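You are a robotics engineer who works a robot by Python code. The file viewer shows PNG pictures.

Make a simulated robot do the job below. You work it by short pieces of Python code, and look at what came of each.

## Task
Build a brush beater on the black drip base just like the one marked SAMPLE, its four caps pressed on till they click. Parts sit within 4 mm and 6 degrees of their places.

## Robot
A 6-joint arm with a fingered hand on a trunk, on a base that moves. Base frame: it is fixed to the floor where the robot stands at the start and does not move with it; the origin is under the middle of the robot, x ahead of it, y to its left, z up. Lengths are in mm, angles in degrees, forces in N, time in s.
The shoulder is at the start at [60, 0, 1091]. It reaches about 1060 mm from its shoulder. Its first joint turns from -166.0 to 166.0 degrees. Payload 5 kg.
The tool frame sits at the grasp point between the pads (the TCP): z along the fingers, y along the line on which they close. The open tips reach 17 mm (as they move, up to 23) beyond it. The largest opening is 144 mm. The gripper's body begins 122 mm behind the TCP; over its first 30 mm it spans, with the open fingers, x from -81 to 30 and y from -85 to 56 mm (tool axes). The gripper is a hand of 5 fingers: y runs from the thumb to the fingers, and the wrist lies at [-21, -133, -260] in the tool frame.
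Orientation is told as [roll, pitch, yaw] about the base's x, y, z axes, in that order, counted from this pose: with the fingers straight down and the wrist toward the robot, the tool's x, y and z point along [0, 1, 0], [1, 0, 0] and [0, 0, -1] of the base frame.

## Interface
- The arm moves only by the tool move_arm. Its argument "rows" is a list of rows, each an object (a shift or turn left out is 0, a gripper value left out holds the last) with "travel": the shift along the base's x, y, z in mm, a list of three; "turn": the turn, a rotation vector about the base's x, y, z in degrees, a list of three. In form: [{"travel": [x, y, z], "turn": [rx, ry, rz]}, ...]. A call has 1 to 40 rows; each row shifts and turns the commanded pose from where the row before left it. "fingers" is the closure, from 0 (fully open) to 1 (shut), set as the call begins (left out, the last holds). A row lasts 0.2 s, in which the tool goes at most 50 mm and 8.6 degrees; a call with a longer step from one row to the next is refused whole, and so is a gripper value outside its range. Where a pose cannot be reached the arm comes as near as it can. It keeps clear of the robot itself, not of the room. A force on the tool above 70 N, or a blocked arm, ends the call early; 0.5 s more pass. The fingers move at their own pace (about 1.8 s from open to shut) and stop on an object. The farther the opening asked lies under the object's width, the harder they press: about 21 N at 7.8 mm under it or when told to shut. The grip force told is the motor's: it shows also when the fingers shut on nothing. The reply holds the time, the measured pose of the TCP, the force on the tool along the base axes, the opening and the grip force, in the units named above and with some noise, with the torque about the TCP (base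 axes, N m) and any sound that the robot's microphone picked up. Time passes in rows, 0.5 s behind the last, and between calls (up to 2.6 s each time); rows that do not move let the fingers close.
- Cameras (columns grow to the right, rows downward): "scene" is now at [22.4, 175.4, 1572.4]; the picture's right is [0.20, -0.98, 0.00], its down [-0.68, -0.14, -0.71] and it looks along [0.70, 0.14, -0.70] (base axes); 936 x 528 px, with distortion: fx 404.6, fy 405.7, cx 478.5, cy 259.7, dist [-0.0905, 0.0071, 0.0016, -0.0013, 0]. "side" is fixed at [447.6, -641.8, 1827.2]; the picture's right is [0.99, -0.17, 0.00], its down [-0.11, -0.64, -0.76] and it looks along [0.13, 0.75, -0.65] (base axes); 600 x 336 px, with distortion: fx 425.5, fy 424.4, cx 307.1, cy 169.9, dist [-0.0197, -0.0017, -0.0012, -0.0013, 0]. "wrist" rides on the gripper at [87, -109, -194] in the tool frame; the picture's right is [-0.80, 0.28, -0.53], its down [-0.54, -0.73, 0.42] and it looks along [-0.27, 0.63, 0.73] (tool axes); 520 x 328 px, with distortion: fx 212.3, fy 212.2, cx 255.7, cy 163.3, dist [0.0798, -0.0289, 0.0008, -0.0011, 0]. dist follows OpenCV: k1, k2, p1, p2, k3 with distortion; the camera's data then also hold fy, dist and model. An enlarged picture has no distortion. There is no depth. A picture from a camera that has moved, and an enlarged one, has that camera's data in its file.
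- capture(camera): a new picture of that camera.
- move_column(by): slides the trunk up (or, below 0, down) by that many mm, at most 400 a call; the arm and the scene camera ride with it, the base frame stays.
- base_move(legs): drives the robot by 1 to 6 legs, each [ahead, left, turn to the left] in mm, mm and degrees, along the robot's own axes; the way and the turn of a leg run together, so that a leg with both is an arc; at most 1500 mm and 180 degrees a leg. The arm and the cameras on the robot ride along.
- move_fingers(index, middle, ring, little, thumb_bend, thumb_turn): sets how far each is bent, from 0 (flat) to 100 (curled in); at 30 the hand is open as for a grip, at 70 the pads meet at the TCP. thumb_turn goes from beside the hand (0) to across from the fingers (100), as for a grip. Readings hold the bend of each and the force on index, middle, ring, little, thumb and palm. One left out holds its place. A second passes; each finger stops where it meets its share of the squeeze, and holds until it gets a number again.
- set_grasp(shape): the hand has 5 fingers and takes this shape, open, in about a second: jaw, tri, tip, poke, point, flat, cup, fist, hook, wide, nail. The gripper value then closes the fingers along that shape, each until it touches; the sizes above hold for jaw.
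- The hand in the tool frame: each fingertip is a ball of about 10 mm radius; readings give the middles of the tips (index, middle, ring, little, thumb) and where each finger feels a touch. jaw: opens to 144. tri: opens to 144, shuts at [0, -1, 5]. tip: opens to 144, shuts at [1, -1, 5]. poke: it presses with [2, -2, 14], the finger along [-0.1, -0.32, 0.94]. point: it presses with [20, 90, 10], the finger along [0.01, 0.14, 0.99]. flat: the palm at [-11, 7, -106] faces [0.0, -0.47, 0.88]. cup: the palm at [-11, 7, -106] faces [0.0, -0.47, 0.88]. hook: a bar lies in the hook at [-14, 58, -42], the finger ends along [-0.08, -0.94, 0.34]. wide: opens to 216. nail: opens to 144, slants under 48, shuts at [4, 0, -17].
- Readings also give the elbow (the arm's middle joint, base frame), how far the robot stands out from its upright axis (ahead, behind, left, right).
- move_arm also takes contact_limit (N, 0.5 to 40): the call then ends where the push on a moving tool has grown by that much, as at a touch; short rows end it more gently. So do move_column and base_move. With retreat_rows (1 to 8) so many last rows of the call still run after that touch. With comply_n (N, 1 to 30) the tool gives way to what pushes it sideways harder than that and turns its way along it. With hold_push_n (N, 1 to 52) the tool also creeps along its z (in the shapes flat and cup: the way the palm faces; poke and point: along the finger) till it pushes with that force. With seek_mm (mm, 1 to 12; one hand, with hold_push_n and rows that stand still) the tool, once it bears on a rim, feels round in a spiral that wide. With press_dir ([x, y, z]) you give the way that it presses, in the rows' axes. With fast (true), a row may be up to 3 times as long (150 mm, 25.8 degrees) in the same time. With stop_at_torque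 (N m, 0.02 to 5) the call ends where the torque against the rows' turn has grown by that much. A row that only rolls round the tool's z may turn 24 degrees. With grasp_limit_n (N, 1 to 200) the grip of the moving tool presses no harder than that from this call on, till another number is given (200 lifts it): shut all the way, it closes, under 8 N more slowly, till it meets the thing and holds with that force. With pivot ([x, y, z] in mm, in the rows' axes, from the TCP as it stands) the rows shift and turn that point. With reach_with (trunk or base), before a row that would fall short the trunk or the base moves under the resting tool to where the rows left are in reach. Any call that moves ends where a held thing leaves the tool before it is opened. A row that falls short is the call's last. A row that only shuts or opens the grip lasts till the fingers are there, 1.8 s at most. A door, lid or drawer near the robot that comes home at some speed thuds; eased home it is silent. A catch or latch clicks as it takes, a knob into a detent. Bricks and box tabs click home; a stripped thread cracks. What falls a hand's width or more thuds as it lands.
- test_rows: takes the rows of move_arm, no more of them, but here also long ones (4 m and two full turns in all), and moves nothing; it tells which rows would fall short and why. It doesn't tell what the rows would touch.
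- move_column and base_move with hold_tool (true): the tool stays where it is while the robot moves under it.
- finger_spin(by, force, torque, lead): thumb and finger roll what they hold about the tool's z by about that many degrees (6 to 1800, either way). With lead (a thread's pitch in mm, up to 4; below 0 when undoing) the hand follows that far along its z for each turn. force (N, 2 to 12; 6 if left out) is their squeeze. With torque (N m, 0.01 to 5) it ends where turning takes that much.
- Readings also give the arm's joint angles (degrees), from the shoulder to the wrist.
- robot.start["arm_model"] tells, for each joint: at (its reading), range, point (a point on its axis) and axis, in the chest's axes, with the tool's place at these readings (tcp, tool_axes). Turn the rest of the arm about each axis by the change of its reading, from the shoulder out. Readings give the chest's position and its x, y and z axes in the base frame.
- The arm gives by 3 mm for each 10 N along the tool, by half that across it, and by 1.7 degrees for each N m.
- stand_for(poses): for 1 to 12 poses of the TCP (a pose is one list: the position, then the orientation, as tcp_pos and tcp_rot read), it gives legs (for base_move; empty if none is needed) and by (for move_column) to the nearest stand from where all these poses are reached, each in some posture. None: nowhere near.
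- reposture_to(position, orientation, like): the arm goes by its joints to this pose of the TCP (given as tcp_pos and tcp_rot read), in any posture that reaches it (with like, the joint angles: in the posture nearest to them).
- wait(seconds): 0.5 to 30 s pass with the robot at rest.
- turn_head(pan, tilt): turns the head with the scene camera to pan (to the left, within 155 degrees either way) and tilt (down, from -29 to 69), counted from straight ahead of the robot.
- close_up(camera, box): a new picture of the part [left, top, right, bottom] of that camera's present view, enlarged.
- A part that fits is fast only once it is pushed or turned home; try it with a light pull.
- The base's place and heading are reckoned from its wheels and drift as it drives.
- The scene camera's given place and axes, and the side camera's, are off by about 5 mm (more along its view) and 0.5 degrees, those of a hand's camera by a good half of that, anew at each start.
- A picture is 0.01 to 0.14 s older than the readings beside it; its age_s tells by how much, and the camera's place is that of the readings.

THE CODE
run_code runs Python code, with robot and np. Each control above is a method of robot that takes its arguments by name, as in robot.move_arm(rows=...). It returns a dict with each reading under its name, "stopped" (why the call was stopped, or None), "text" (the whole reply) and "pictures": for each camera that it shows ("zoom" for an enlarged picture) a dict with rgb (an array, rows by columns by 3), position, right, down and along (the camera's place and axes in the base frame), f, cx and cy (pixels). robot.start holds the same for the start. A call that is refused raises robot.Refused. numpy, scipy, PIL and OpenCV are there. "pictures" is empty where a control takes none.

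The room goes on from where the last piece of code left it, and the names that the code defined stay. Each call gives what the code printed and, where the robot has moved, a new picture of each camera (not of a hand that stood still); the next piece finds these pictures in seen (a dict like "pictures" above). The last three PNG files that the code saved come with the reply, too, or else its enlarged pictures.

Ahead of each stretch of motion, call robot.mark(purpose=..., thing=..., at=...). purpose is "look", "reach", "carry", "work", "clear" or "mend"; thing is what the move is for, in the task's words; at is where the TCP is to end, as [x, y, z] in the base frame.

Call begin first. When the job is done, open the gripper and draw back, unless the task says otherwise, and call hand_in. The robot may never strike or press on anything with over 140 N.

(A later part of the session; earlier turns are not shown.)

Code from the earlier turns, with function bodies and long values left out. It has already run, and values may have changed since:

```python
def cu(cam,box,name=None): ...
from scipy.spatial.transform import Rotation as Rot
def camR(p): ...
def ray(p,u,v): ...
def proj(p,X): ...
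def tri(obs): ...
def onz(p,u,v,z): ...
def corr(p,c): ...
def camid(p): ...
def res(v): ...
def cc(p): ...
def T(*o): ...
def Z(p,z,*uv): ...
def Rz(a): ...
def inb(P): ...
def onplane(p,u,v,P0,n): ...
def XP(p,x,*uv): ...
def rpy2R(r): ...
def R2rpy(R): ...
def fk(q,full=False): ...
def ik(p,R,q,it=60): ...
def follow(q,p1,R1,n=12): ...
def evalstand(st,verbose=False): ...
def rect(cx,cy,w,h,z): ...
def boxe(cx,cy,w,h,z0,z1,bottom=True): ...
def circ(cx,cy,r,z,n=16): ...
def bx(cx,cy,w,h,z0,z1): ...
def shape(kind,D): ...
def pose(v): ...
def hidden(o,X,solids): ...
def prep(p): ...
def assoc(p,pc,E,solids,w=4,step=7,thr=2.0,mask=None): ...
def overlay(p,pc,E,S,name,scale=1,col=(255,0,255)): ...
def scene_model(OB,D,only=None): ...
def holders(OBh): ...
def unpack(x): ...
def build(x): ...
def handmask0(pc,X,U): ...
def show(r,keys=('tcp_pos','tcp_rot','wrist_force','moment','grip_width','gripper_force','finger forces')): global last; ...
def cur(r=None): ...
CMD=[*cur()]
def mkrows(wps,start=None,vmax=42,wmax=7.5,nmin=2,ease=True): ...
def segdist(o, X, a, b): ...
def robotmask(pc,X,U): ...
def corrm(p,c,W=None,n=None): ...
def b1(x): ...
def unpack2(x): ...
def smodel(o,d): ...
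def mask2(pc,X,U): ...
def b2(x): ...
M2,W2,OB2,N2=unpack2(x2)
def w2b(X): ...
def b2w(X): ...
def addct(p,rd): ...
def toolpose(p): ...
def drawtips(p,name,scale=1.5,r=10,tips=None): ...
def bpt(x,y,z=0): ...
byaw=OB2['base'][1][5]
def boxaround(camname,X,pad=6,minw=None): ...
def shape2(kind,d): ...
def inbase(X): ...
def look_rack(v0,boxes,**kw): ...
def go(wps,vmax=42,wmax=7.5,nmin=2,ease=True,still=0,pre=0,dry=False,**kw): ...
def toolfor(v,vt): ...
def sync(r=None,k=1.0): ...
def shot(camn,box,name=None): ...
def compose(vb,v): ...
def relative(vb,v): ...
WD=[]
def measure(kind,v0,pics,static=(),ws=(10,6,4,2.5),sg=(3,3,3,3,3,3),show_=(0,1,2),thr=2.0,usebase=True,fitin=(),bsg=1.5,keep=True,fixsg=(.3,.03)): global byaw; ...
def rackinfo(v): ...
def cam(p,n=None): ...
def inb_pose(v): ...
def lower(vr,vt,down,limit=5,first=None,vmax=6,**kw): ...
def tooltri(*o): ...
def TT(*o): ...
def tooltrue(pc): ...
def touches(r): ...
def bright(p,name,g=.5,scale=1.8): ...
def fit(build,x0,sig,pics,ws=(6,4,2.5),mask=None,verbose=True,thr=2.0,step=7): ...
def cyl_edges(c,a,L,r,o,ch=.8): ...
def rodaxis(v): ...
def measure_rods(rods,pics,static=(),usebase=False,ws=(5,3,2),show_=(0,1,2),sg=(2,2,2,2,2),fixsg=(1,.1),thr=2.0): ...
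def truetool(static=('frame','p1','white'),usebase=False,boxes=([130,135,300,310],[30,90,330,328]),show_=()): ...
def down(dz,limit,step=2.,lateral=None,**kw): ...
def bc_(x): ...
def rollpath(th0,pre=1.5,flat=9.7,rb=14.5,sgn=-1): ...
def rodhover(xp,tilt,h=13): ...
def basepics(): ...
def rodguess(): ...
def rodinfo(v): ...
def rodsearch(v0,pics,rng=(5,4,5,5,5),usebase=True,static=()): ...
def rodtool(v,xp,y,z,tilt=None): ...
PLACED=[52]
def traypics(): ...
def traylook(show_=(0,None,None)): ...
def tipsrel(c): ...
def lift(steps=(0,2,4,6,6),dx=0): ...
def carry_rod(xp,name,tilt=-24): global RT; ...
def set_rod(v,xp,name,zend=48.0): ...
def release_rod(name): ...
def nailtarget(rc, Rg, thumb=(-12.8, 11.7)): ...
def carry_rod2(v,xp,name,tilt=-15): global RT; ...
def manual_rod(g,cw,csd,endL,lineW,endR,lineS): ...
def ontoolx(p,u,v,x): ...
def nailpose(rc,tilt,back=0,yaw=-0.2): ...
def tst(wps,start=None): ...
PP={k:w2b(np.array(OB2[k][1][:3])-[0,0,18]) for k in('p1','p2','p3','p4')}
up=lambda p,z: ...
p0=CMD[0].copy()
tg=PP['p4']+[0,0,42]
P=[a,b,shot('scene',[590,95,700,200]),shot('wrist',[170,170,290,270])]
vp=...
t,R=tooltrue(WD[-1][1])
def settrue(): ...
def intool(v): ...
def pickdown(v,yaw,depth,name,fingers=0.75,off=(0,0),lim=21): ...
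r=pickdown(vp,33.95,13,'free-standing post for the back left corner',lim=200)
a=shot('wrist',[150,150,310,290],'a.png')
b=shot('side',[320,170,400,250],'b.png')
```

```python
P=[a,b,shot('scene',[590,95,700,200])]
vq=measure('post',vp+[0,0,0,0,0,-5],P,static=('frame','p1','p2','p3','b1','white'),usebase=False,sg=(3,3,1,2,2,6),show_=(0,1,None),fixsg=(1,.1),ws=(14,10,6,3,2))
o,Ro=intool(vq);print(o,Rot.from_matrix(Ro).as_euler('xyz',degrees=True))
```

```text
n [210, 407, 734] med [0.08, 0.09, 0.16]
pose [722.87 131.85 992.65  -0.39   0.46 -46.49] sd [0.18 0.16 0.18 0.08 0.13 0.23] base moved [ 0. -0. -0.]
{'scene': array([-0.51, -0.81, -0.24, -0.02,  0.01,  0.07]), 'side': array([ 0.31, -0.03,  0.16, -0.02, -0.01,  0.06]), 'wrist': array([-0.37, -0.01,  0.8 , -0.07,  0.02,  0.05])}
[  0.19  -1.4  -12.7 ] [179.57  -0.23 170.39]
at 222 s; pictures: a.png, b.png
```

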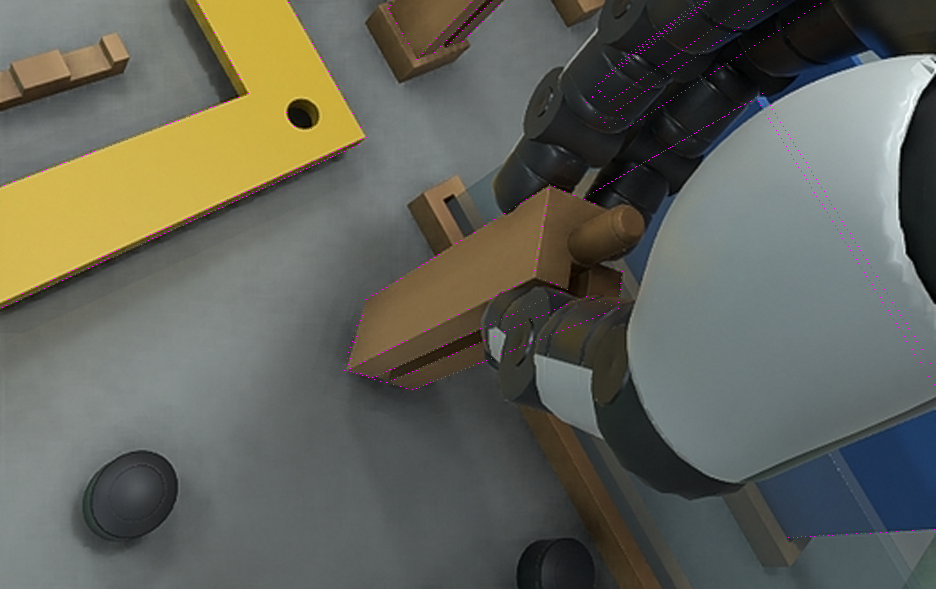

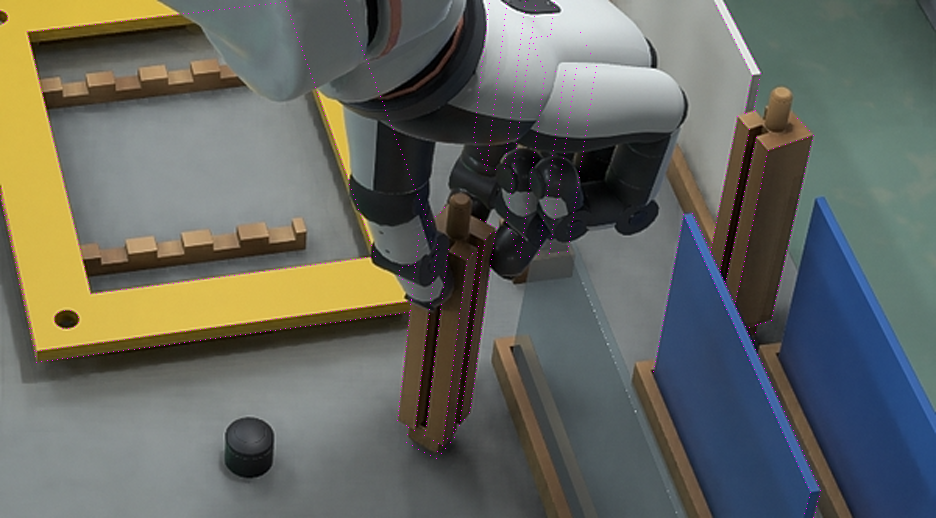

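```python
def partnow():
    t,R=CMD;return np.r_[b2w(t+R@HO),Rot.from_matrix(R@HR).as_euler('xyz',degrees=True)]
def target(x,y,z,yaw): return np.r_[bpt(x,y,z),0,0,byaw+yaw]
def toolat(vt):
    b,Rb=pose(vt);R=Rb@HR.T;return w2b(b)-R@HO,R
def pixbox(camn,pts,m=8):
    p=dict(robot.capture(camera=camn)['pictures'][camn]);p['cam']=camn;p['moved']=True
    U=proj(cam(p),np.array(pts,float));H,W=p['rgb'].shape[:2]
    return [int(max(0,U[:,0].min()-m)),int(max(0,U[:,1].min()-m)),int(min(W,U[:,0].max()+m)),int(min(H,U[:,1].max()+m))]
def postpics(x,y):
    loc=[bpt(x+a,y+b,z) for a in(-22,22) for b in(-22,22) for z in(0,45)]
    full=loc+[bpt(x,y,150)]
    return [shot('wrist',pixbox('wrist',loc,6)),shot('side',pixbox('side',loc,6)),shot('scene',pixbox('scene',full,20)),shot('wrist',[20,100,330,328]),shot('side',[255,50,355,150])]
HO,HR=intool(vq);settrue();del OB2['p4']
vt=target(83,108,142,-90);tg,Rg=toolat(vt);p0=CMD[0].copy();print(tg,R2rpy(Rg))
robot.mark(purpose='carry',thing='post for the back left corner',at=tg.tolist())
wp=[(p0+[-1,0,14],None),(p0+[-12,25,55],[0,0,30]),([712,420,1062],[0,0,12]),([728,720,1068],[0,0,-5]),(tg+[0,-4,40],Rg),(tg,Rg)]
r=go(wp,vmax=42,still=1);print(r['fingertips'],r['joint angles'])
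P=postpics(83,108)
v=measure('post',partnow(),P,sg=(3,3,2,2,2,5),show_=(0,1,3),fixsg=(1,.1),bsg=.3,fitin='all',ws=(16,10,6,3,2))
def tenon(v):
    a,Ra=pose(v);return inbase(a+Ra@[0,0,-135.8])
print(relative(OB2['base'][1],v),tenon(v));o,Ro=intool(v);print(o,Rot.from_matrix(Ro).as_euler('xyz',degrees=True))
```

```text
[ 738.04  841.02 1004.57] [-0.16 -0.46 -8.59]
t 227.3 stop: None tcp_pos=[738.5, 839.5, 1004.9] tcp_rot=[0.0, -0.4, -8.3] wrist_force=[-0.2, -0.1, -0.9] moment=[0.02, 0.01, -0.02] grip_width=11.8 gripper_force=20.7 finger forces=[17.8, 2.9, 0.0, 0.0, 18.9, 0.0]
   >> ['touch: [[11.3, 11.3, 5.9], [-4.9, 9.3, 3.2], -, -, [2.5, -10.8, 4.8]]', "joints allow a turn about the tool's z of: [30.0, -110.0]"]
   cmd [ 738.04  841.02 1004.57] [-0.16 -0.46 -8.59] err [ 0.38 -2.09  0.27] [0.15 0.07 0.28] rows 22
[[12.6, 17.6, 6.1], [-12.3, 11.8, 3.9], [-35.5, -5.6, -93.0], [-53.2, -6.9, -99.8], [0.0, -16.6, 2.6]] [-47.3, 29.0, 0.0, 61.7, -56.0, 82.2, 38.6]
n [251, 359, 21, 160, 312] med [0.35, 0.21, 0.08, 0.41, 0.17]
pose [ 736.96  843.9  1016.62   -3.73   -0.17  -82.08] sd [0.35 0.38 0.34 0.08 0.13 0.16] base moved [-0.11  0.02 -0.03]
{'scene': array([-0.05, -0.12, -0.08,  0.01,  0.  ,  0.01]), 'side': array([ 0.11,  0.04, -0.07,  0.01,  0.04, -0.02]), 'wrist': array([ 2.17, -1.7 ,  2.63,  0.36,  0.08,  0.11])}
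[ 88.5  109.89 141.46  -3.73  -0.17 -83.07] [ 79.77 108.42   5.95]
[  4.13   0.81 -10.03] [175.98   0.41 163.86]
at 227 s; pictures: scene, wrist, side, a.png, b.png, c.png
```

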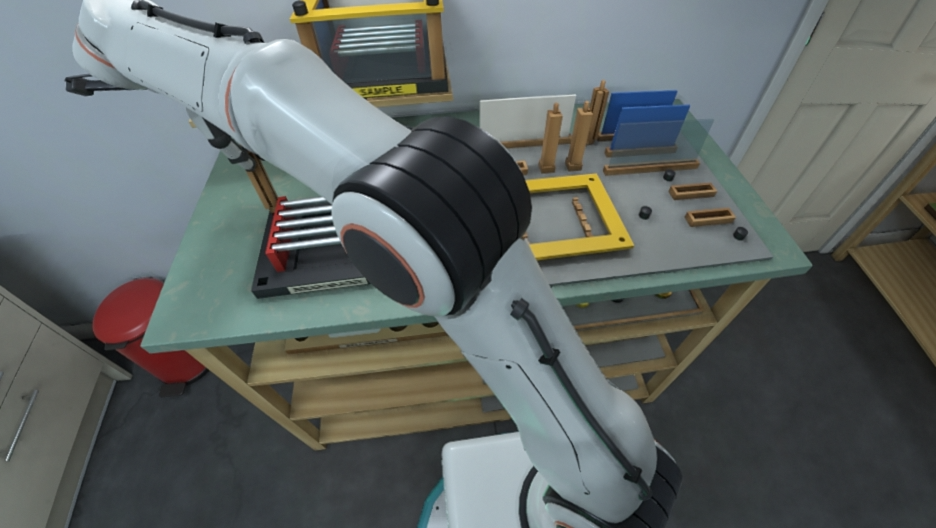

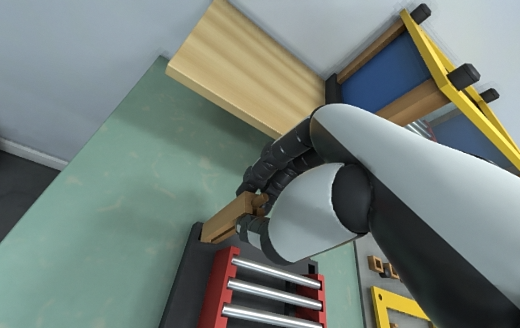

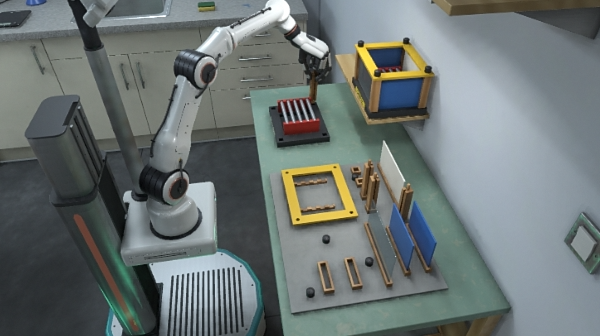

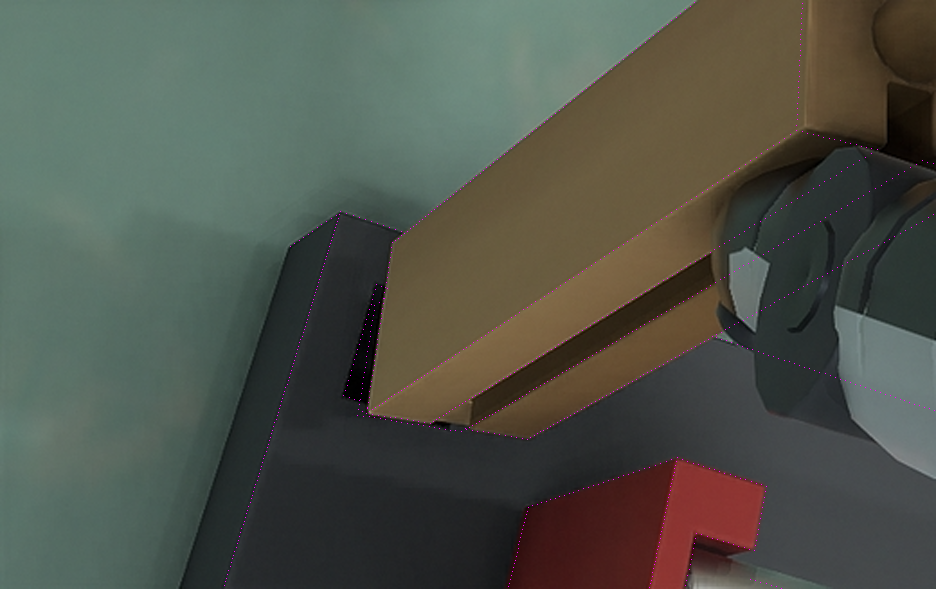

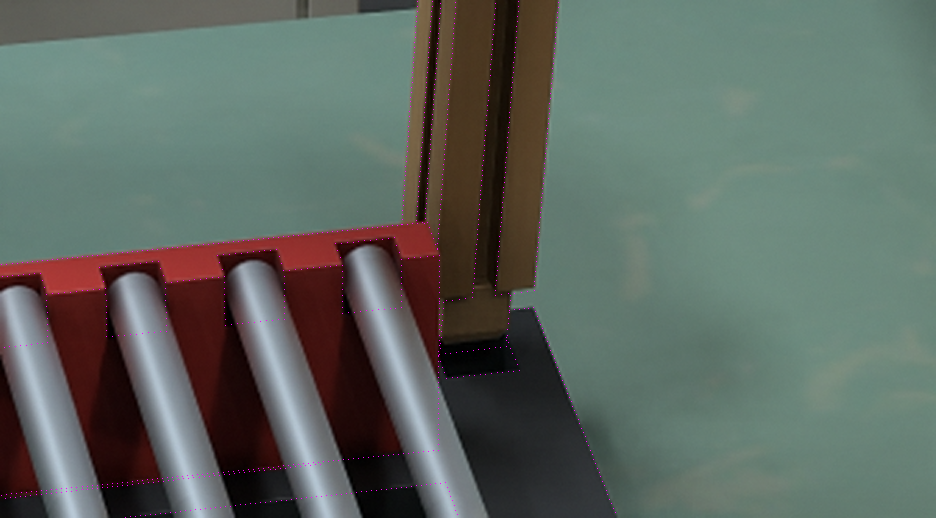

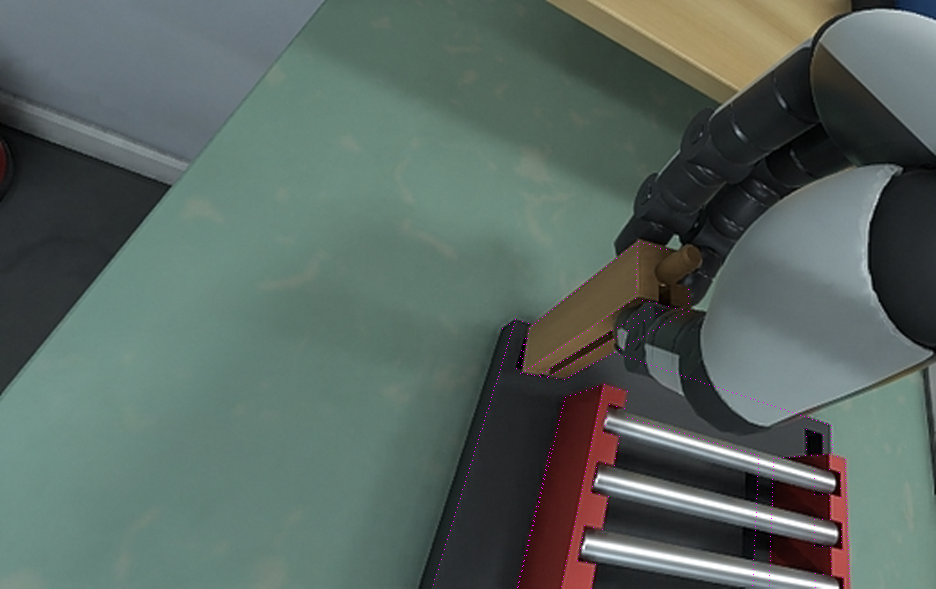

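```python
def alignto(v,vt,name,vmax=4,wmax=2.0,**kw):
    global HO,HR
    HO,HR=intool(v);settrue();tg,Rg=toolat(vt)
    robot.mark(purpose='carry',thing=name,at=tg.tolist())
    return go([(tg,Rg)],vmax=vmax,wmax=wmax,ease=False,still=1,**kw)
def lookpost(x,y,show_=(0,1,None),**kw):
    P=postpics(x,y)
    v=measure('post',partnow(),P,sg=(2,2,2,1.5,1.5,3),show_=show_,fixsg=(1,.1),bsg=.3,fitin='all',ws=(10,6,3,2),**kw)
    print('rel',relative(OB2['base'][1],v),'tenon',tenon(v));o,Ro=intool(v);print('in tool',o,Rot.from_matrix(Ro).as_euler('xyz',degrees=True));return v
r=alignto(v,target(82.9,108,138.5,-90),'post for the back left corner');print(r['fingertips'])
v=lookpost(83,108)
```

```text
t 228.8 stop: None tcp_pos=[733.8, 837.8, 1001.2] tcp_rot=[0.7, -4.0, -15.5] wrist_force=[-0.3, -0.4, -0.3] moment=[0.02, 0.01, -0.01] grip_width=10.7 gripper_force=21.2 finger forces=[13.1, 3.5, 0.1, 0.0, 85.1, 0.0]
   >> ['touch: [[11.2, 10.1, 5.3], [-5.0, 5.3, 2.8], -, -, [2.8, -9.8, 0.9]]', "joints allow a turn about the tool's z of: [30.0, -130.0]"]
   cmd [ 735.28  837.75 1003.59] [  1.51  -3.74 -15.18] err [-1.5  -0.37 -2.74] [-0.86 -0.   -0.35] rows 5
[[12.6, 17.6, 6.1], [-13.3, 7.4, 2.6], [-35.5, -5.6, -93.0], [-53.2, -6.9, -99.8], [1.5, -12.7, 3.4]]
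n [155, 368, 0, 153, 311] med [0.33, 0.23, None, 0.48, 0.16]
pose [ 729.61  838.67 1010.74    1.44    1.69  -90.16] sd [0.35 0.5  0.25 0.08 0.21 0.2 ] base moved [0.02 0.04 0.  ]
{'scene': array([-0., -0.,  0.,  0.,  0.,  0.]), 'side': array([ 0.08,  0.11, -0.09,  0.01,  0.06, -0.03]), 'wrist': array([ 0.27,  1.17,  3.13, -0.15, -0.07,  0.09])}
rel [ 81.04 104.75 135.57   1.44   1.69 -91.15] tenon [ 84.54 108.69  -0.13]
in tool [-0.96  0.59 -6.77] [177.38  -2.23 164.97]
at 229 s; pictures: scene, wrist, side, a.png, b.png
```

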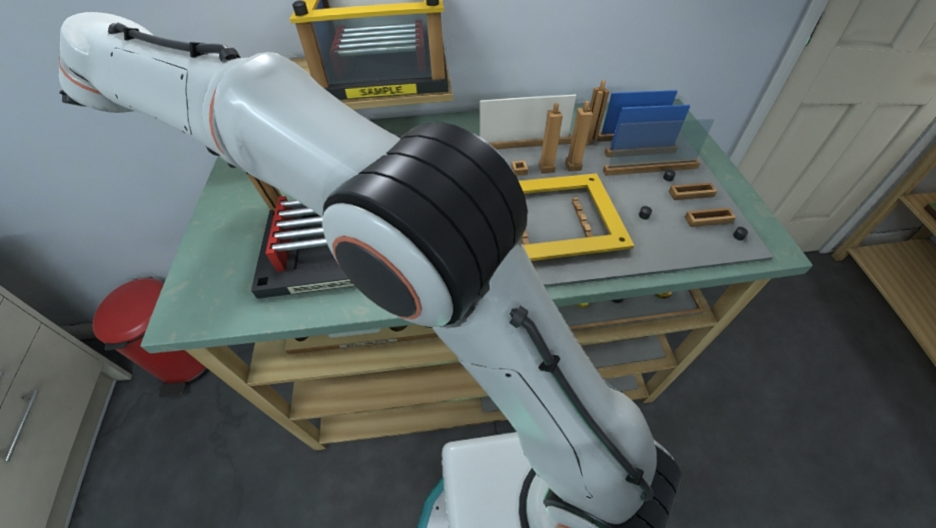

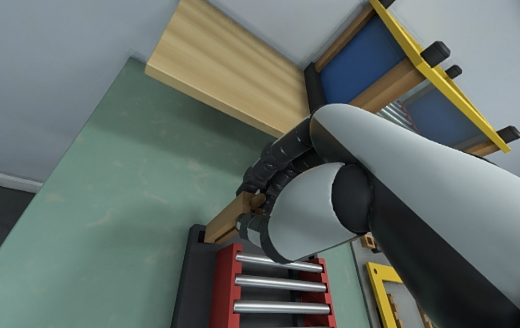

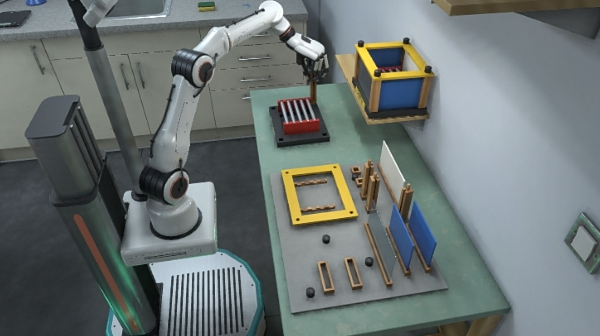

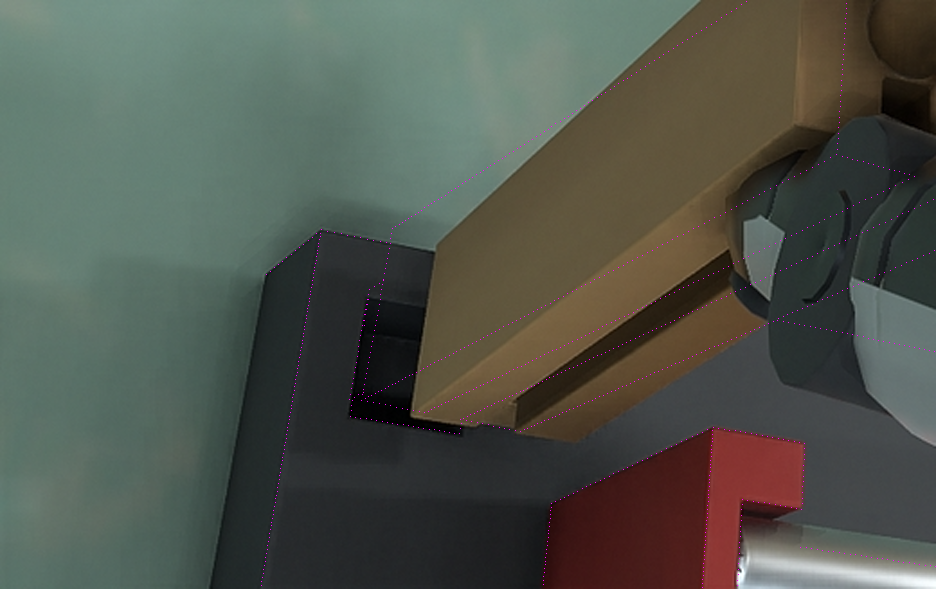

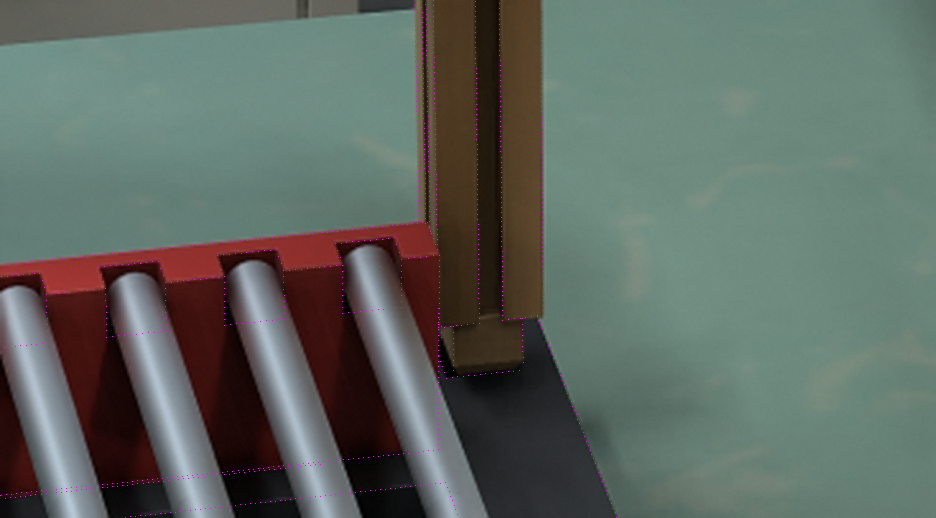

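```python
P=postpics(83,108)
res=[]
import io,contextlib
for dy in(-4,-7):
  for tl in(-2,1):
    g=np.array(v,float);g[3]=1;g[4]=tl*1.;g[:3]=bpt(81,108+dy+tl*-2.4*1,139)
    with contextlib.redirect_stdout(io.StringIO()) as f:
        w=measure('post',g,P,sg=(4,4,4,3,3,4),show_=(),fixsg=(1,.1),bsg=.1,fitin='all',ws=(24,16,10,6,3,2),keep=False)
    print(f.getvalue().split('\n')[0],relative(OB2['base'][1],w),tenon(w));res.append(w)
bright(P[0],'a.png',.6);bright(shot('wrist',[215,175,295,255]),'b.png',.5)
```

```text
n [271, 366, 0, 166, 312] med [0.28, 0.22, None, 0.41, 0.18] [ 82.   110.35 138.03   0.41  -4.12 -91.21] [ 82.77 100.58   2.58]
n [272, 366, 0, 166, 312] med [0.28, 0.22, None, 0.39, 0.18] [ 82.01 110.28 138.07   0.4   -4.08 -91.21] [ 82.77 100.6    2.62]
n [273, 366, 0, 167, 312] med [0.29, 0.22, None, 0.4, 0.18] [ 82.01 110.31 138.06   0.41  -4.1  -91.21] [ 82.77 100.59   2.61]
n [273, 365, 0, 167, 312] med [0.29, 0.22, None, 0.41, 0.18] [ 82.01 110.24 138.09   0.4   -4.06 -91.21] [ 82.77 100.61   2.64]
at 229 s; pictures: a.png, b.png
```

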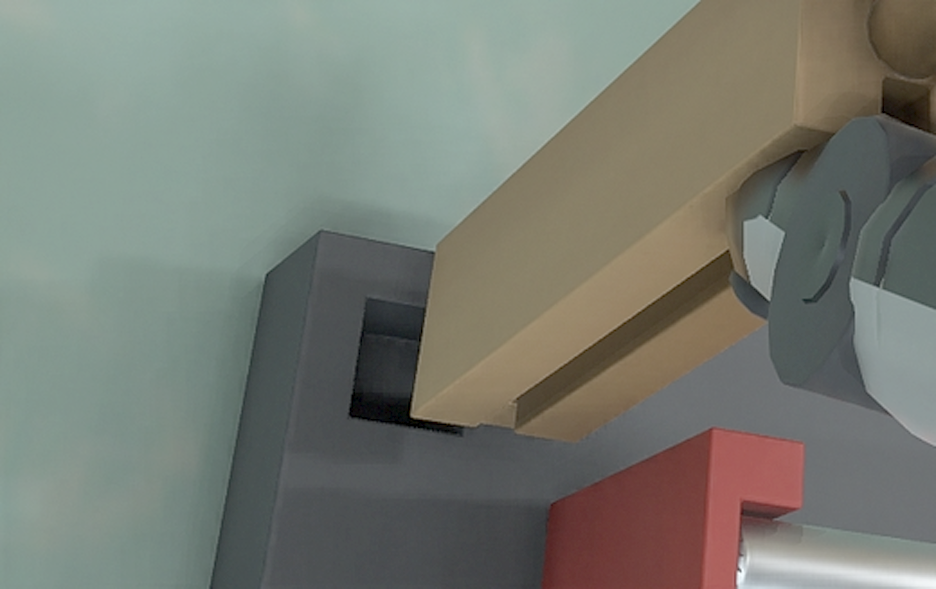

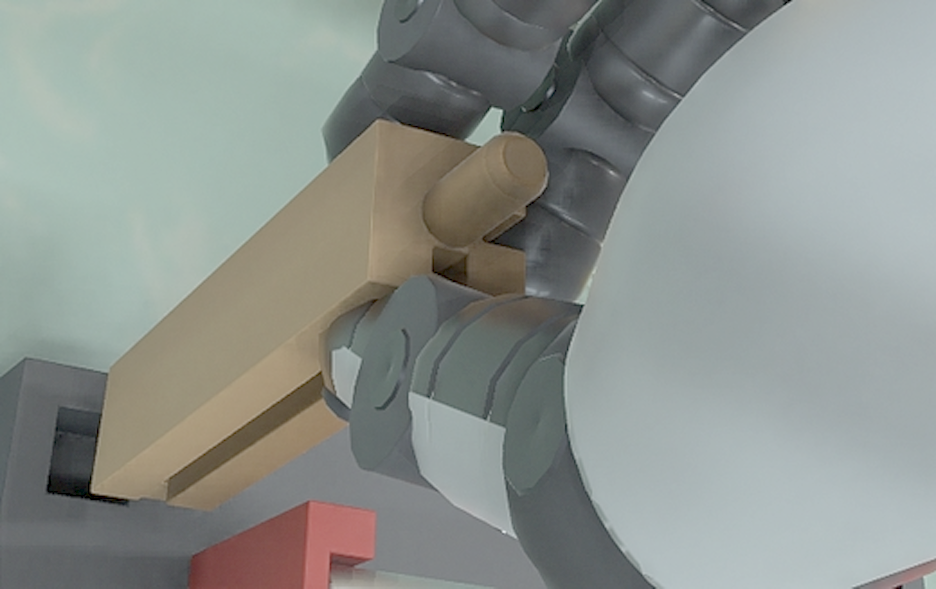

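```python
def lookpost(x,y,show_=(0,1,None),g=None,ws=(24,16,10,6,3,2)):
    P=postpics(x,y)
    v=measure('post',partnow() if g is None else g,P,sg=(3,3,3,3,3,3),show_=show_,fixsg=(1,.1),bsg=.1,fitin='all',ws=ws)
    print('rel',relative(OB2['base'][1],v),'tenon',tenon(v));o,Ro=intool(v);print('in tool',o,Rot.from_matrix(Ro).as_euler('xyz',degrees=True));return v
v=lookpost(83,108,(),res[0])
r=alignto(v,target(82.9,108,138.8,-90),'post for the back left corner',vmax=3,wmax=1.5);print(r['fingertips'])
v=lookpost(83,108)
```

```text
n [269, 366, 0, 165, 312] med [0.29, 0.23, None, 0.42, 0.18]
pose [ 730.48  844.35 1013.24    0.41   -4.15  -90.24] sd [0.19 0.27 0.18 0.08 0.12 0.14] base moved [-0.01  0.   -0.  ]
{'scene': array([ 0.,  0.,  0., -0., -0., -0.]), 'side': array([ 0.2 ,  0.14, -0.19,  0.01,  0.03, -0.01]), 'wrist': array([ 1.27, -1.43,  2.48,  0.25,  0.01,  0.02])}
rel [ 82.01 110.42 138.07   0.41  -4.15 -91.23] tenon [ 82.77 100.58   2.63]
in tool [  6.03  -0.8  -10.84] [176.42   3.99 164.55]
t 230.1 stop: None tcp_pos=[735.0, 836.2, 1001.6] tcp_rot=[4.8, -2.8, -14.4] wrist_force=[0.5, 1.1, -0.5] moment=[-0.01, 0.02, 0.0] grip_width=6.4 gripper_force=21.5 finger forces=[15.9, 3.6, 0.0, 0.1, 95.8, 0.1]
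   >> ['touch: [[11.5, 10.7, 7.0], [-4.2, 6.3, 3.2], -, -, [1.8, -9.7, 0.8]]', "joints allow a turn about the tool's z of: [40.0, -130.0]"]
   cmd [ 736.4   836.22 1002.79] [  4.8   -2.39 -14.43] err [-1.36  0.24 -0.74] [-0.13 -0.38  0.02] rows 4
[[13.2, 17.4, 7.1], [-13.3, 7.4, 2.6], [-35.5, -5.6, -93.0], [-53.2, -6.9, -99.8], [1.5, -12.7, 3.4]]
n [268, 361, 16, 158, 310] med [0.22, 0.25, 0.08, 0.38, 0.17]
pose [ 732.55  841.94 1013.42   -1.48   -0.33  -87.49] sd [0.19 0.26 0.23 0.08 0.12 0.15] base moved [-0.01  0.01  0.  ]
{'scene': array([-0.05, -0.09, -0.07,  0.  ,  0.  ,  0.01]), 'side': array([ 0.11,  0.15, -0.09,  0.01,  0.06, -0.03]), 'wrist': array([ 1.15, -2.66, -0.04,  0.18, -0.  , -0.03])}
rel [ 84.04 107.97 138.26  -1.48  -0.33 -88.48] tenon [ 80.57 107.1    2.5 ]
in tool [  6.41   0.16 -10.71] [174.47   4.22 162.98]
at 230 s; pictures: scene, wrist, side, a.png, b.png
```

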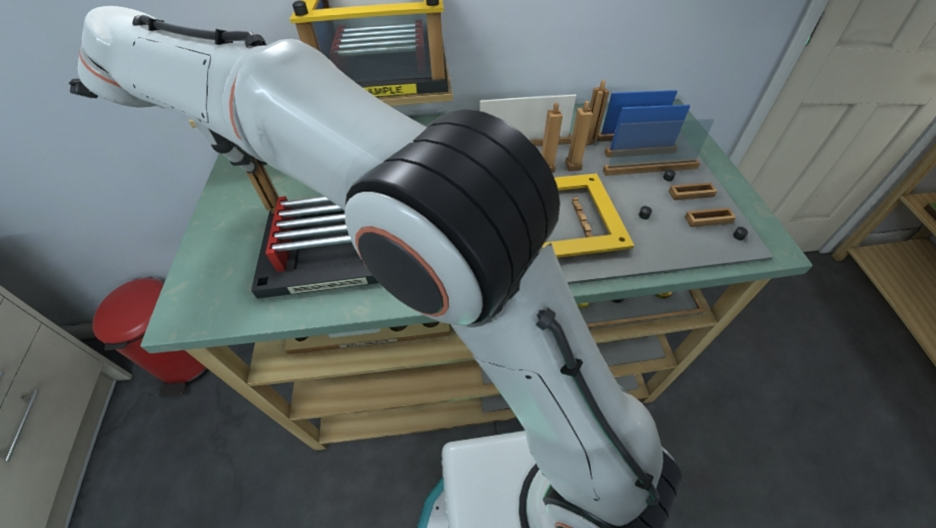

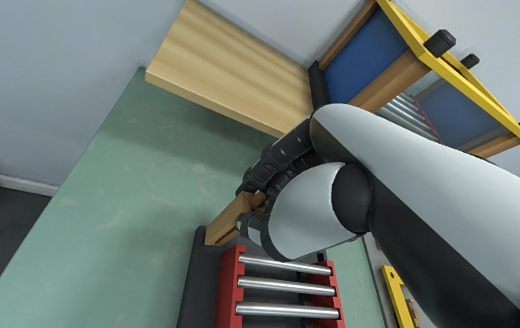

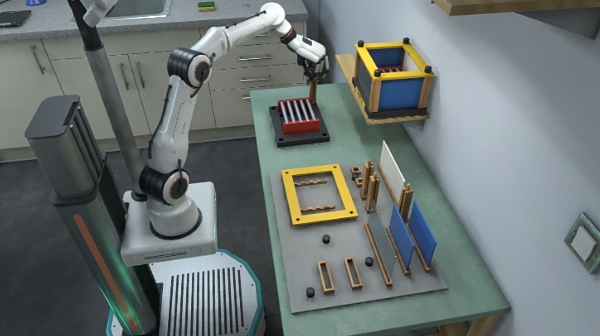

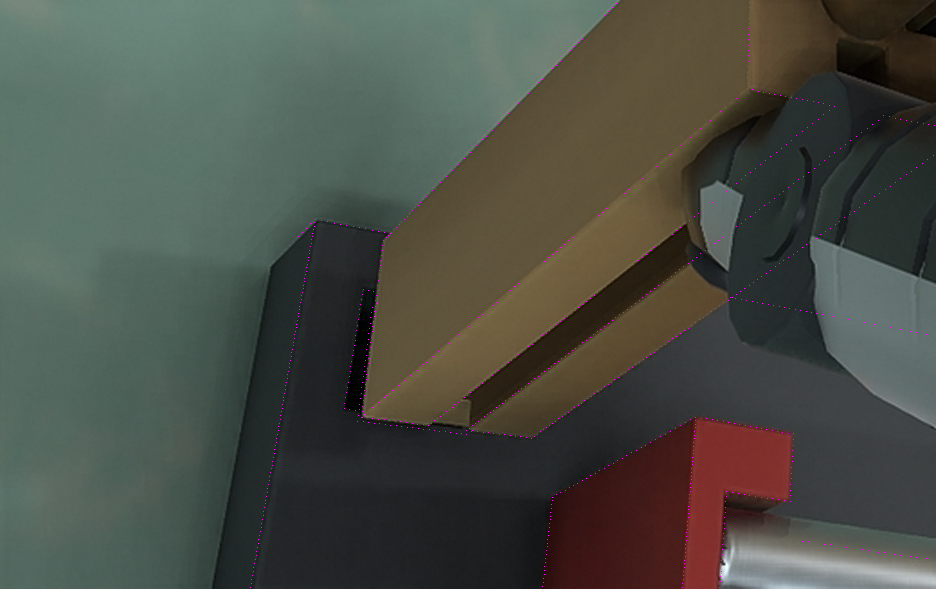

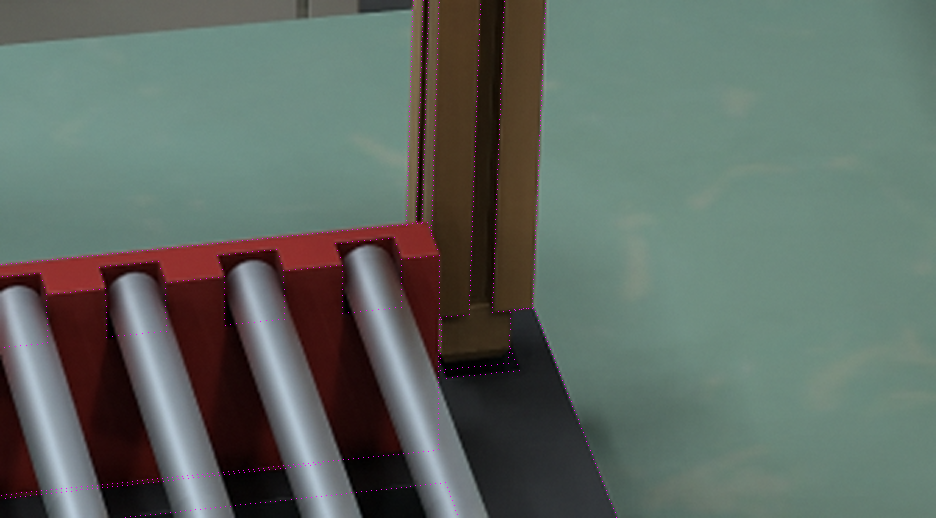

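```python
def insert(v,x,y,yaw,name,H,seat,lead=(0,0),limit=5,z0=1.2,upright=1.0):
    """H: top-to-bottom length; seat: height of the part's top when home"""
    global HO,HR
    HO,HR=intool(v);settrue()
    vt=target(x+lead[0],y+lead[1],H+z0,yaw);p1_,R1_=toolat(vt);dn=H+z0-seat+1.0
    robot.mark(purpose='carry',thing=name,at=(p1_-[0,0,dn]).tolist())
    rows,_=mkrows([(p1_,R1_)],vmax=4.5,wmax=2,nmin=1,ease=False);steps=[1.2,1.4,1.8]
    while sum(steps)<dn-2.01: steps.append(min(3.5,dn-2-sum(steps)))
    steps+=[1,1];rows+=[dict(travel=[0,0,-s]) for s in steps]
    r=show(robot.move_arm(rows=rows,contact_limit=limit))
    CMD[:]=[p1_-[0,0,sum(steps)],R1_];t,R=sync(r,0)
    if r['stopped']: CMD[0][2]=t[2]
    print('sank',p1_[2]-t[2],'of',dn-1,'err',t-CMD[0],r['fingertips']);return r
r=insert(v,82.9,108,-90,'post for the back left corner',135.8,120,lead=(.8,0))
v=lookpost(83,108)
```

```text
t 232.0 stop: stopped in row 7: the force on the tool changed by as much as was asked; the commanded pose now lies on the row's line, as far along as the tool got tcp_pos=[735.1, 835.2, 997.3] tcp_rot=[5.5, -3.9, -16.1] wrist_force=[-0.4, -0.2, -0.1] moment=[0.02, 0.03, 0.02] grip_width=6.7 gripper_force=20.8 finger forces=[17.4, 2.7, 0.0, 0.1, 99.1, 0.1]
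   >> ['touch: [[10.9, 11.6, 7.5], [-5.4, 5.6, 3.3], -, -, [2.0, -9.3, 0.5]]', "joints allow a turn about the tool's z of: [40.0, -130.0]", "stopped in row 7: the force on the tool changed by as much as was asked; the commanded pose now lies on the row's line, as far along as the tool got"]
sank 3.660036133737549 of 17.0 err [-0.43 -0.55  0.  ] [[13.2, 17.4, 7.1], [-12.4, 8.5, 1.5], [-35.5, -5.6, -93.0], [-53.2, -6.9, -99.8], [1.5, -12.7, 3.4]]
n [258, 362, 4, 162, 308] med [0.15, 0.22, 0.04, 0.37, 0.16]
pose [ 732.6   842.41 1010.42   -0.65    0.2   -89.41] sd [0.19 0.26 0.36 0.08 0.13 0.15] base moved [0.   0.   0.01]
{'scene': array([-0.  , -0.02, -0.01,  0.  , -0.  ,  0.  ]), 'side': array([-0.09,  0.12, -0.14,  0.02,  0.07, -0.05]), 'wrist': array([-0.87, -1.31,  0.88,  0.1 , -0.05, -0.03])}
rel [ 84.11 108.42 135.25  -0.65   0.2  -90.41] tenon [ 82.56 108.91  -0.54]
in tool [  6.69   0.44 -11.62] [173.95   4.05 163.19]
at 232 s; pictures: scene, wrist, side, a.png, b.png
```

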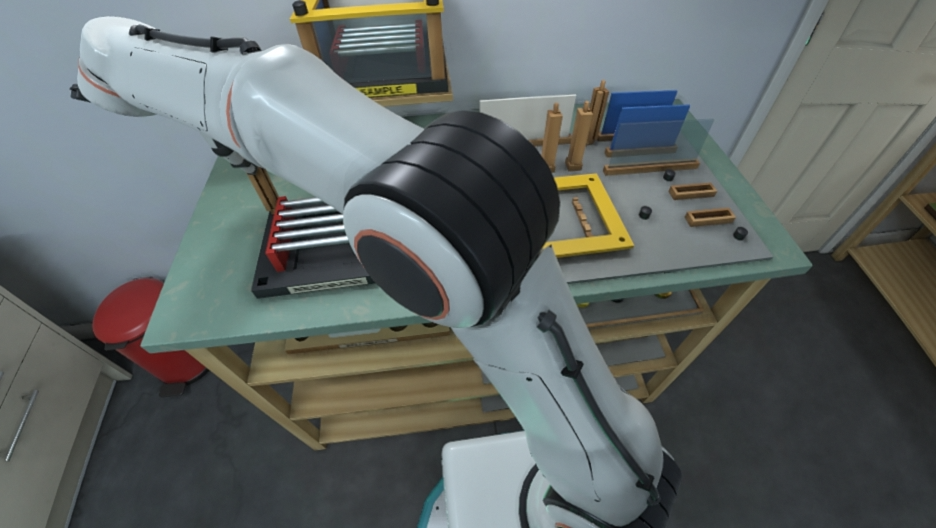

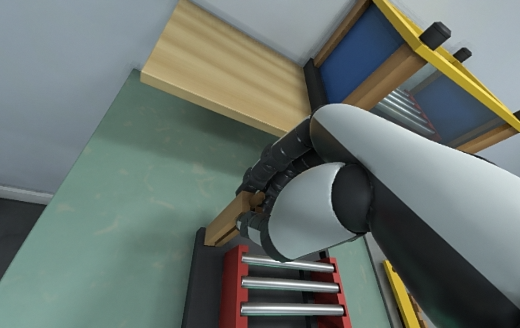

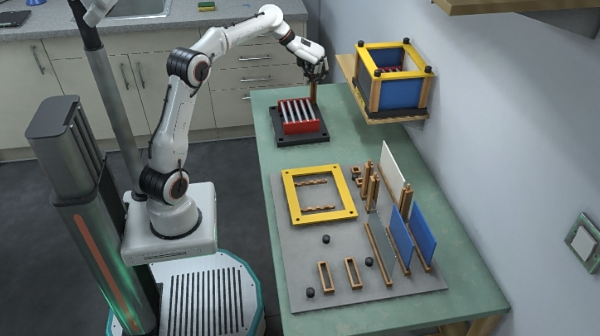

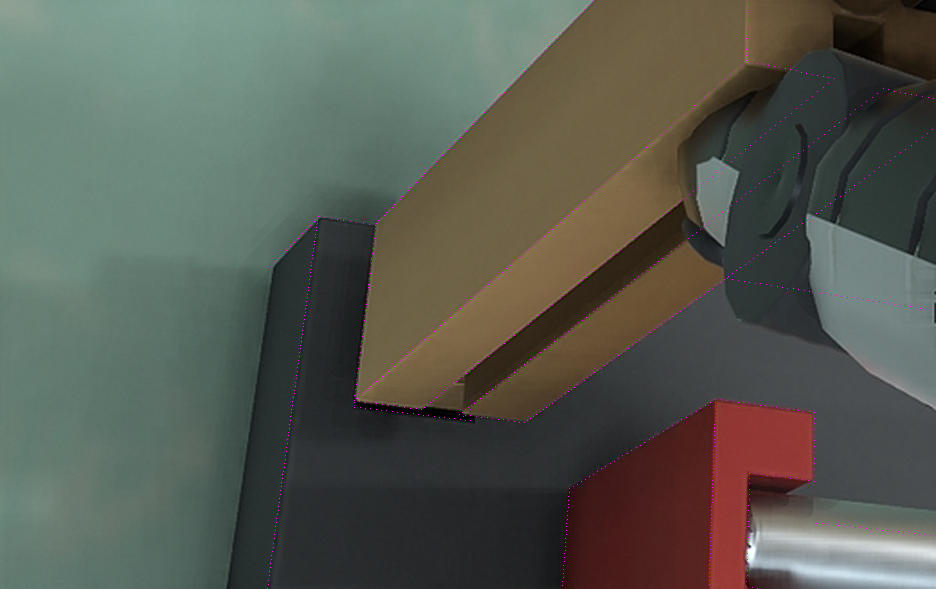

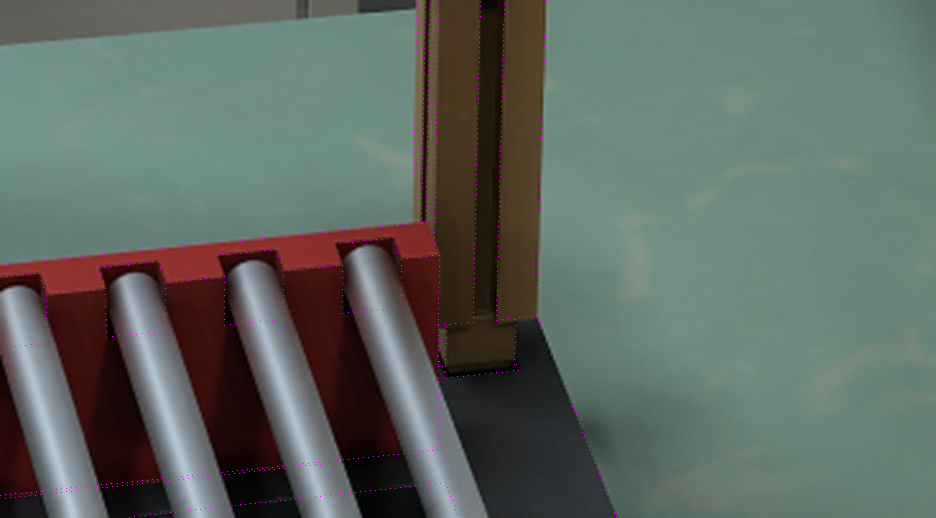

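```python
r=insert(v,83.0,107.8,-90,'post for the back left corner',135.8,120,lead=(.2,0),z0=0.1)
v=lookpost(83,108)
```

```text
t 233.9 stop: None tcp_pos=[733.6, 835.7, 983.2] tcp_rot=[5.5, -4.3, -15.8] wrist_force=[0.1, -1.0, 2.5] moment=[0.02, 0.02, -0.02] grip_width=7.5 gripper_force=21.2 finger forces=[19.4, 2.2, 0.0, 0.0, 107.8, 0.1]
   >> ['touch: [[11.2, 10.7, 5.9], [-5.0, 6.3, 3.9], -, -, [1.5, -8.8, -0.2]]', "joints allow a turn about the tool's z of: [40.0, -140.0]"]
sank 15.096517258016547 of 15.900000000000006 err [-2.12 -0.15  1.8 ] [[13.2, 17.4, 7.1], [-13.2, 8.2, 3.2], [-35.5, -5.6, -93.0], [-53.2, -6.9, -99.8], [1.2, -11.6, 3.2]]
n [215, 345, 2, 164, 294] med [0.17, 0.2, 0.02, 0.36, 0.17]
pose [731.28 841.62 994.17   0.2   -0.05 -88.6 ] sd [0.18 0.24 3.   0.08 0.13 0.16] base moved [-0.  0. -0.]
{'scene': array([-0.  ,  0.01,  0.01,  0.  , -0.  ,  0.  ]), 'side': array([ 0.1 ,  0.14, -0.2 ,  0.01,  0.06, -0.03]), 'wrist': array([ 0.79, -1.9 , -1.01,  0.13, -0.08,  0.07])}
rel [ 82.78 107.65 119.     0.2   -0.05 -89.6 ] tenon [ 83.26 107.54 -16.8 ]
in tool [  6.47   0.37 -10.13] [174.42   4.18 162.84]
at 234 s; pictures: scene, wrist, side, a.png, b.png
```

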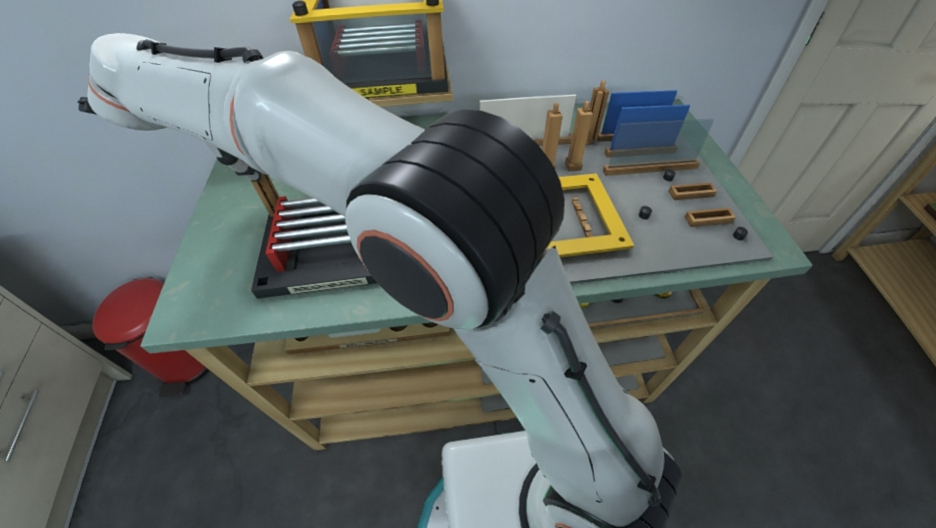

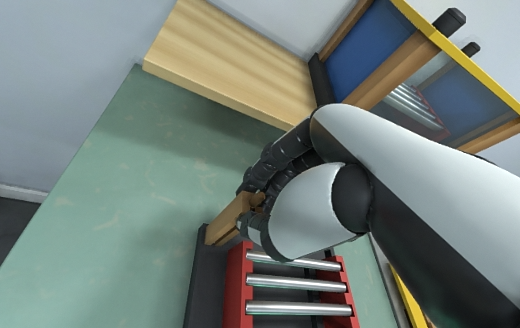

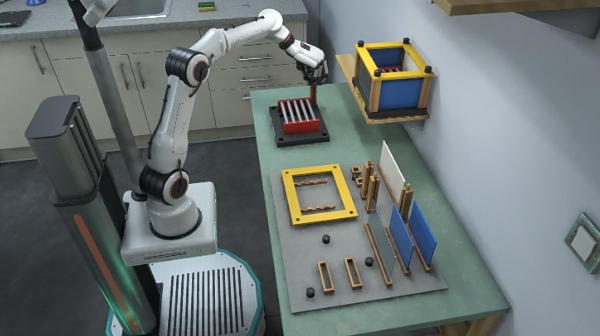

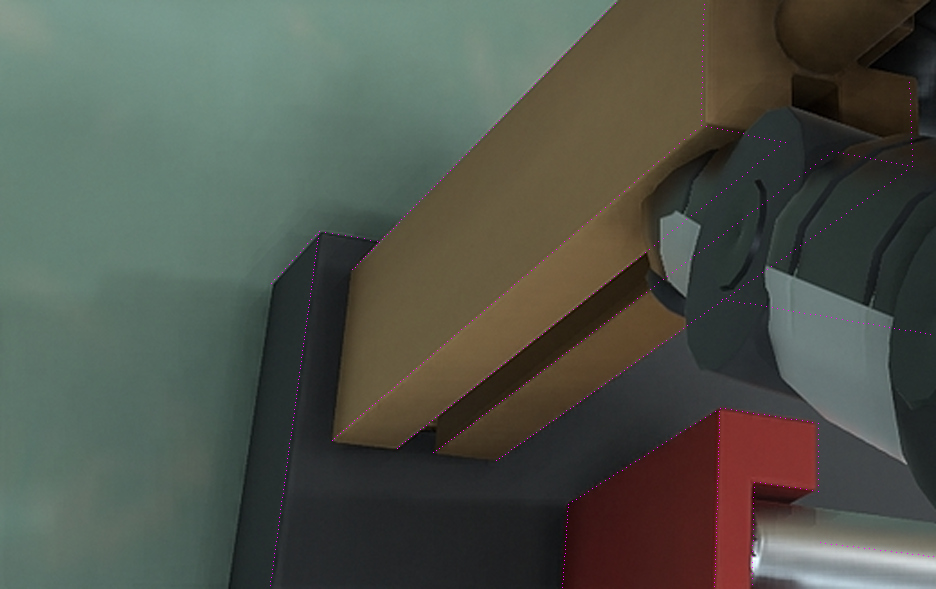

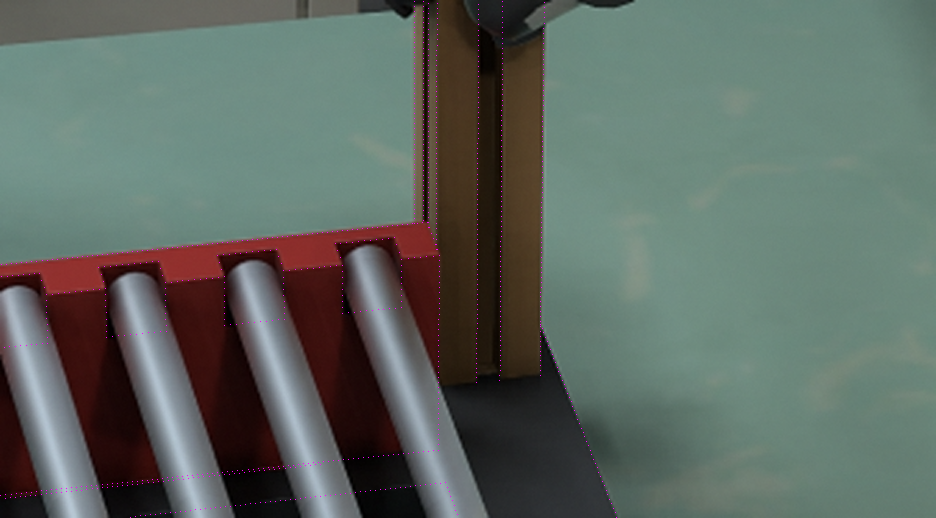

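```python
robot.mark(purpose='clear',thing='post for the back left corner',at=CMD[0].tolist())
r=show(robot.move_arm(rows=[dict(travel=[0,0,0])]*4,fingers=0.86));print(r['fingertips'],r['bend'])
v=lookpost(83,108,g=target(83,108,120,-90))
```

```text
t 236.0 stop: None tcp_pos=[733.8, 835.7, 985.0] tcp_rot=[5.7, -4.4, -15.7] wrist_force=[0.4, -1.0, 5.6] moment=[0.05, 0.0, -0.01] grip_width=21.7 gripper_force=0.1 finger forces=[0.1, 0.0, 0.1, 0.0, 98.4, 0.1]
   >> ['mean force: [0.38, -0.34, 3.95]', 'touch: [-, -, -, -, [0.8, -18.0, -1.5]]', "joints allow a turn about the tool's z of: [40.0, -140.0]"]
[[12.6, 21.0, 6.8], [-12.1, 20.0, 5.5], [-35.7, -10.0, -78.7], [-51.1, -11.4, -87.8], [0.1, -21.5, 4.1]] [64.0, 65.0, 95.0, 96.0, 64.0, 100.0]
n [200, 357, 2, 154, 303] med [0.17, 0.2, 0.01, 0.45, 0.17]
pose [722.21 843.51 996.03   4.16  -0.91 -89.34] sd [0.18 0.23 0.24 0.07 0.1  0.17] base moved [ 0.01 -0.    0.  ]
{'scene': array([-0.,  0.,  0.,  0., -0.,  0.]), 'side': array([ 0.14,  0.15, -0.2 ,  0.01,  0.06, -0.03]), 'wrist': array([ 1.41, -1.29,  1.32,  0.  , -0.06, -0.09])}
rel [ 73.75 109.7  120.86   4.16  -0.91 -90.34] tenon [ 83.58 107.48 -14.56]
in tool [  5.65  -8.95 -10.62] [178.3    5.1  163.51]
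at 236 s; pictures: scene, wrist, side, a.png, b.png
```

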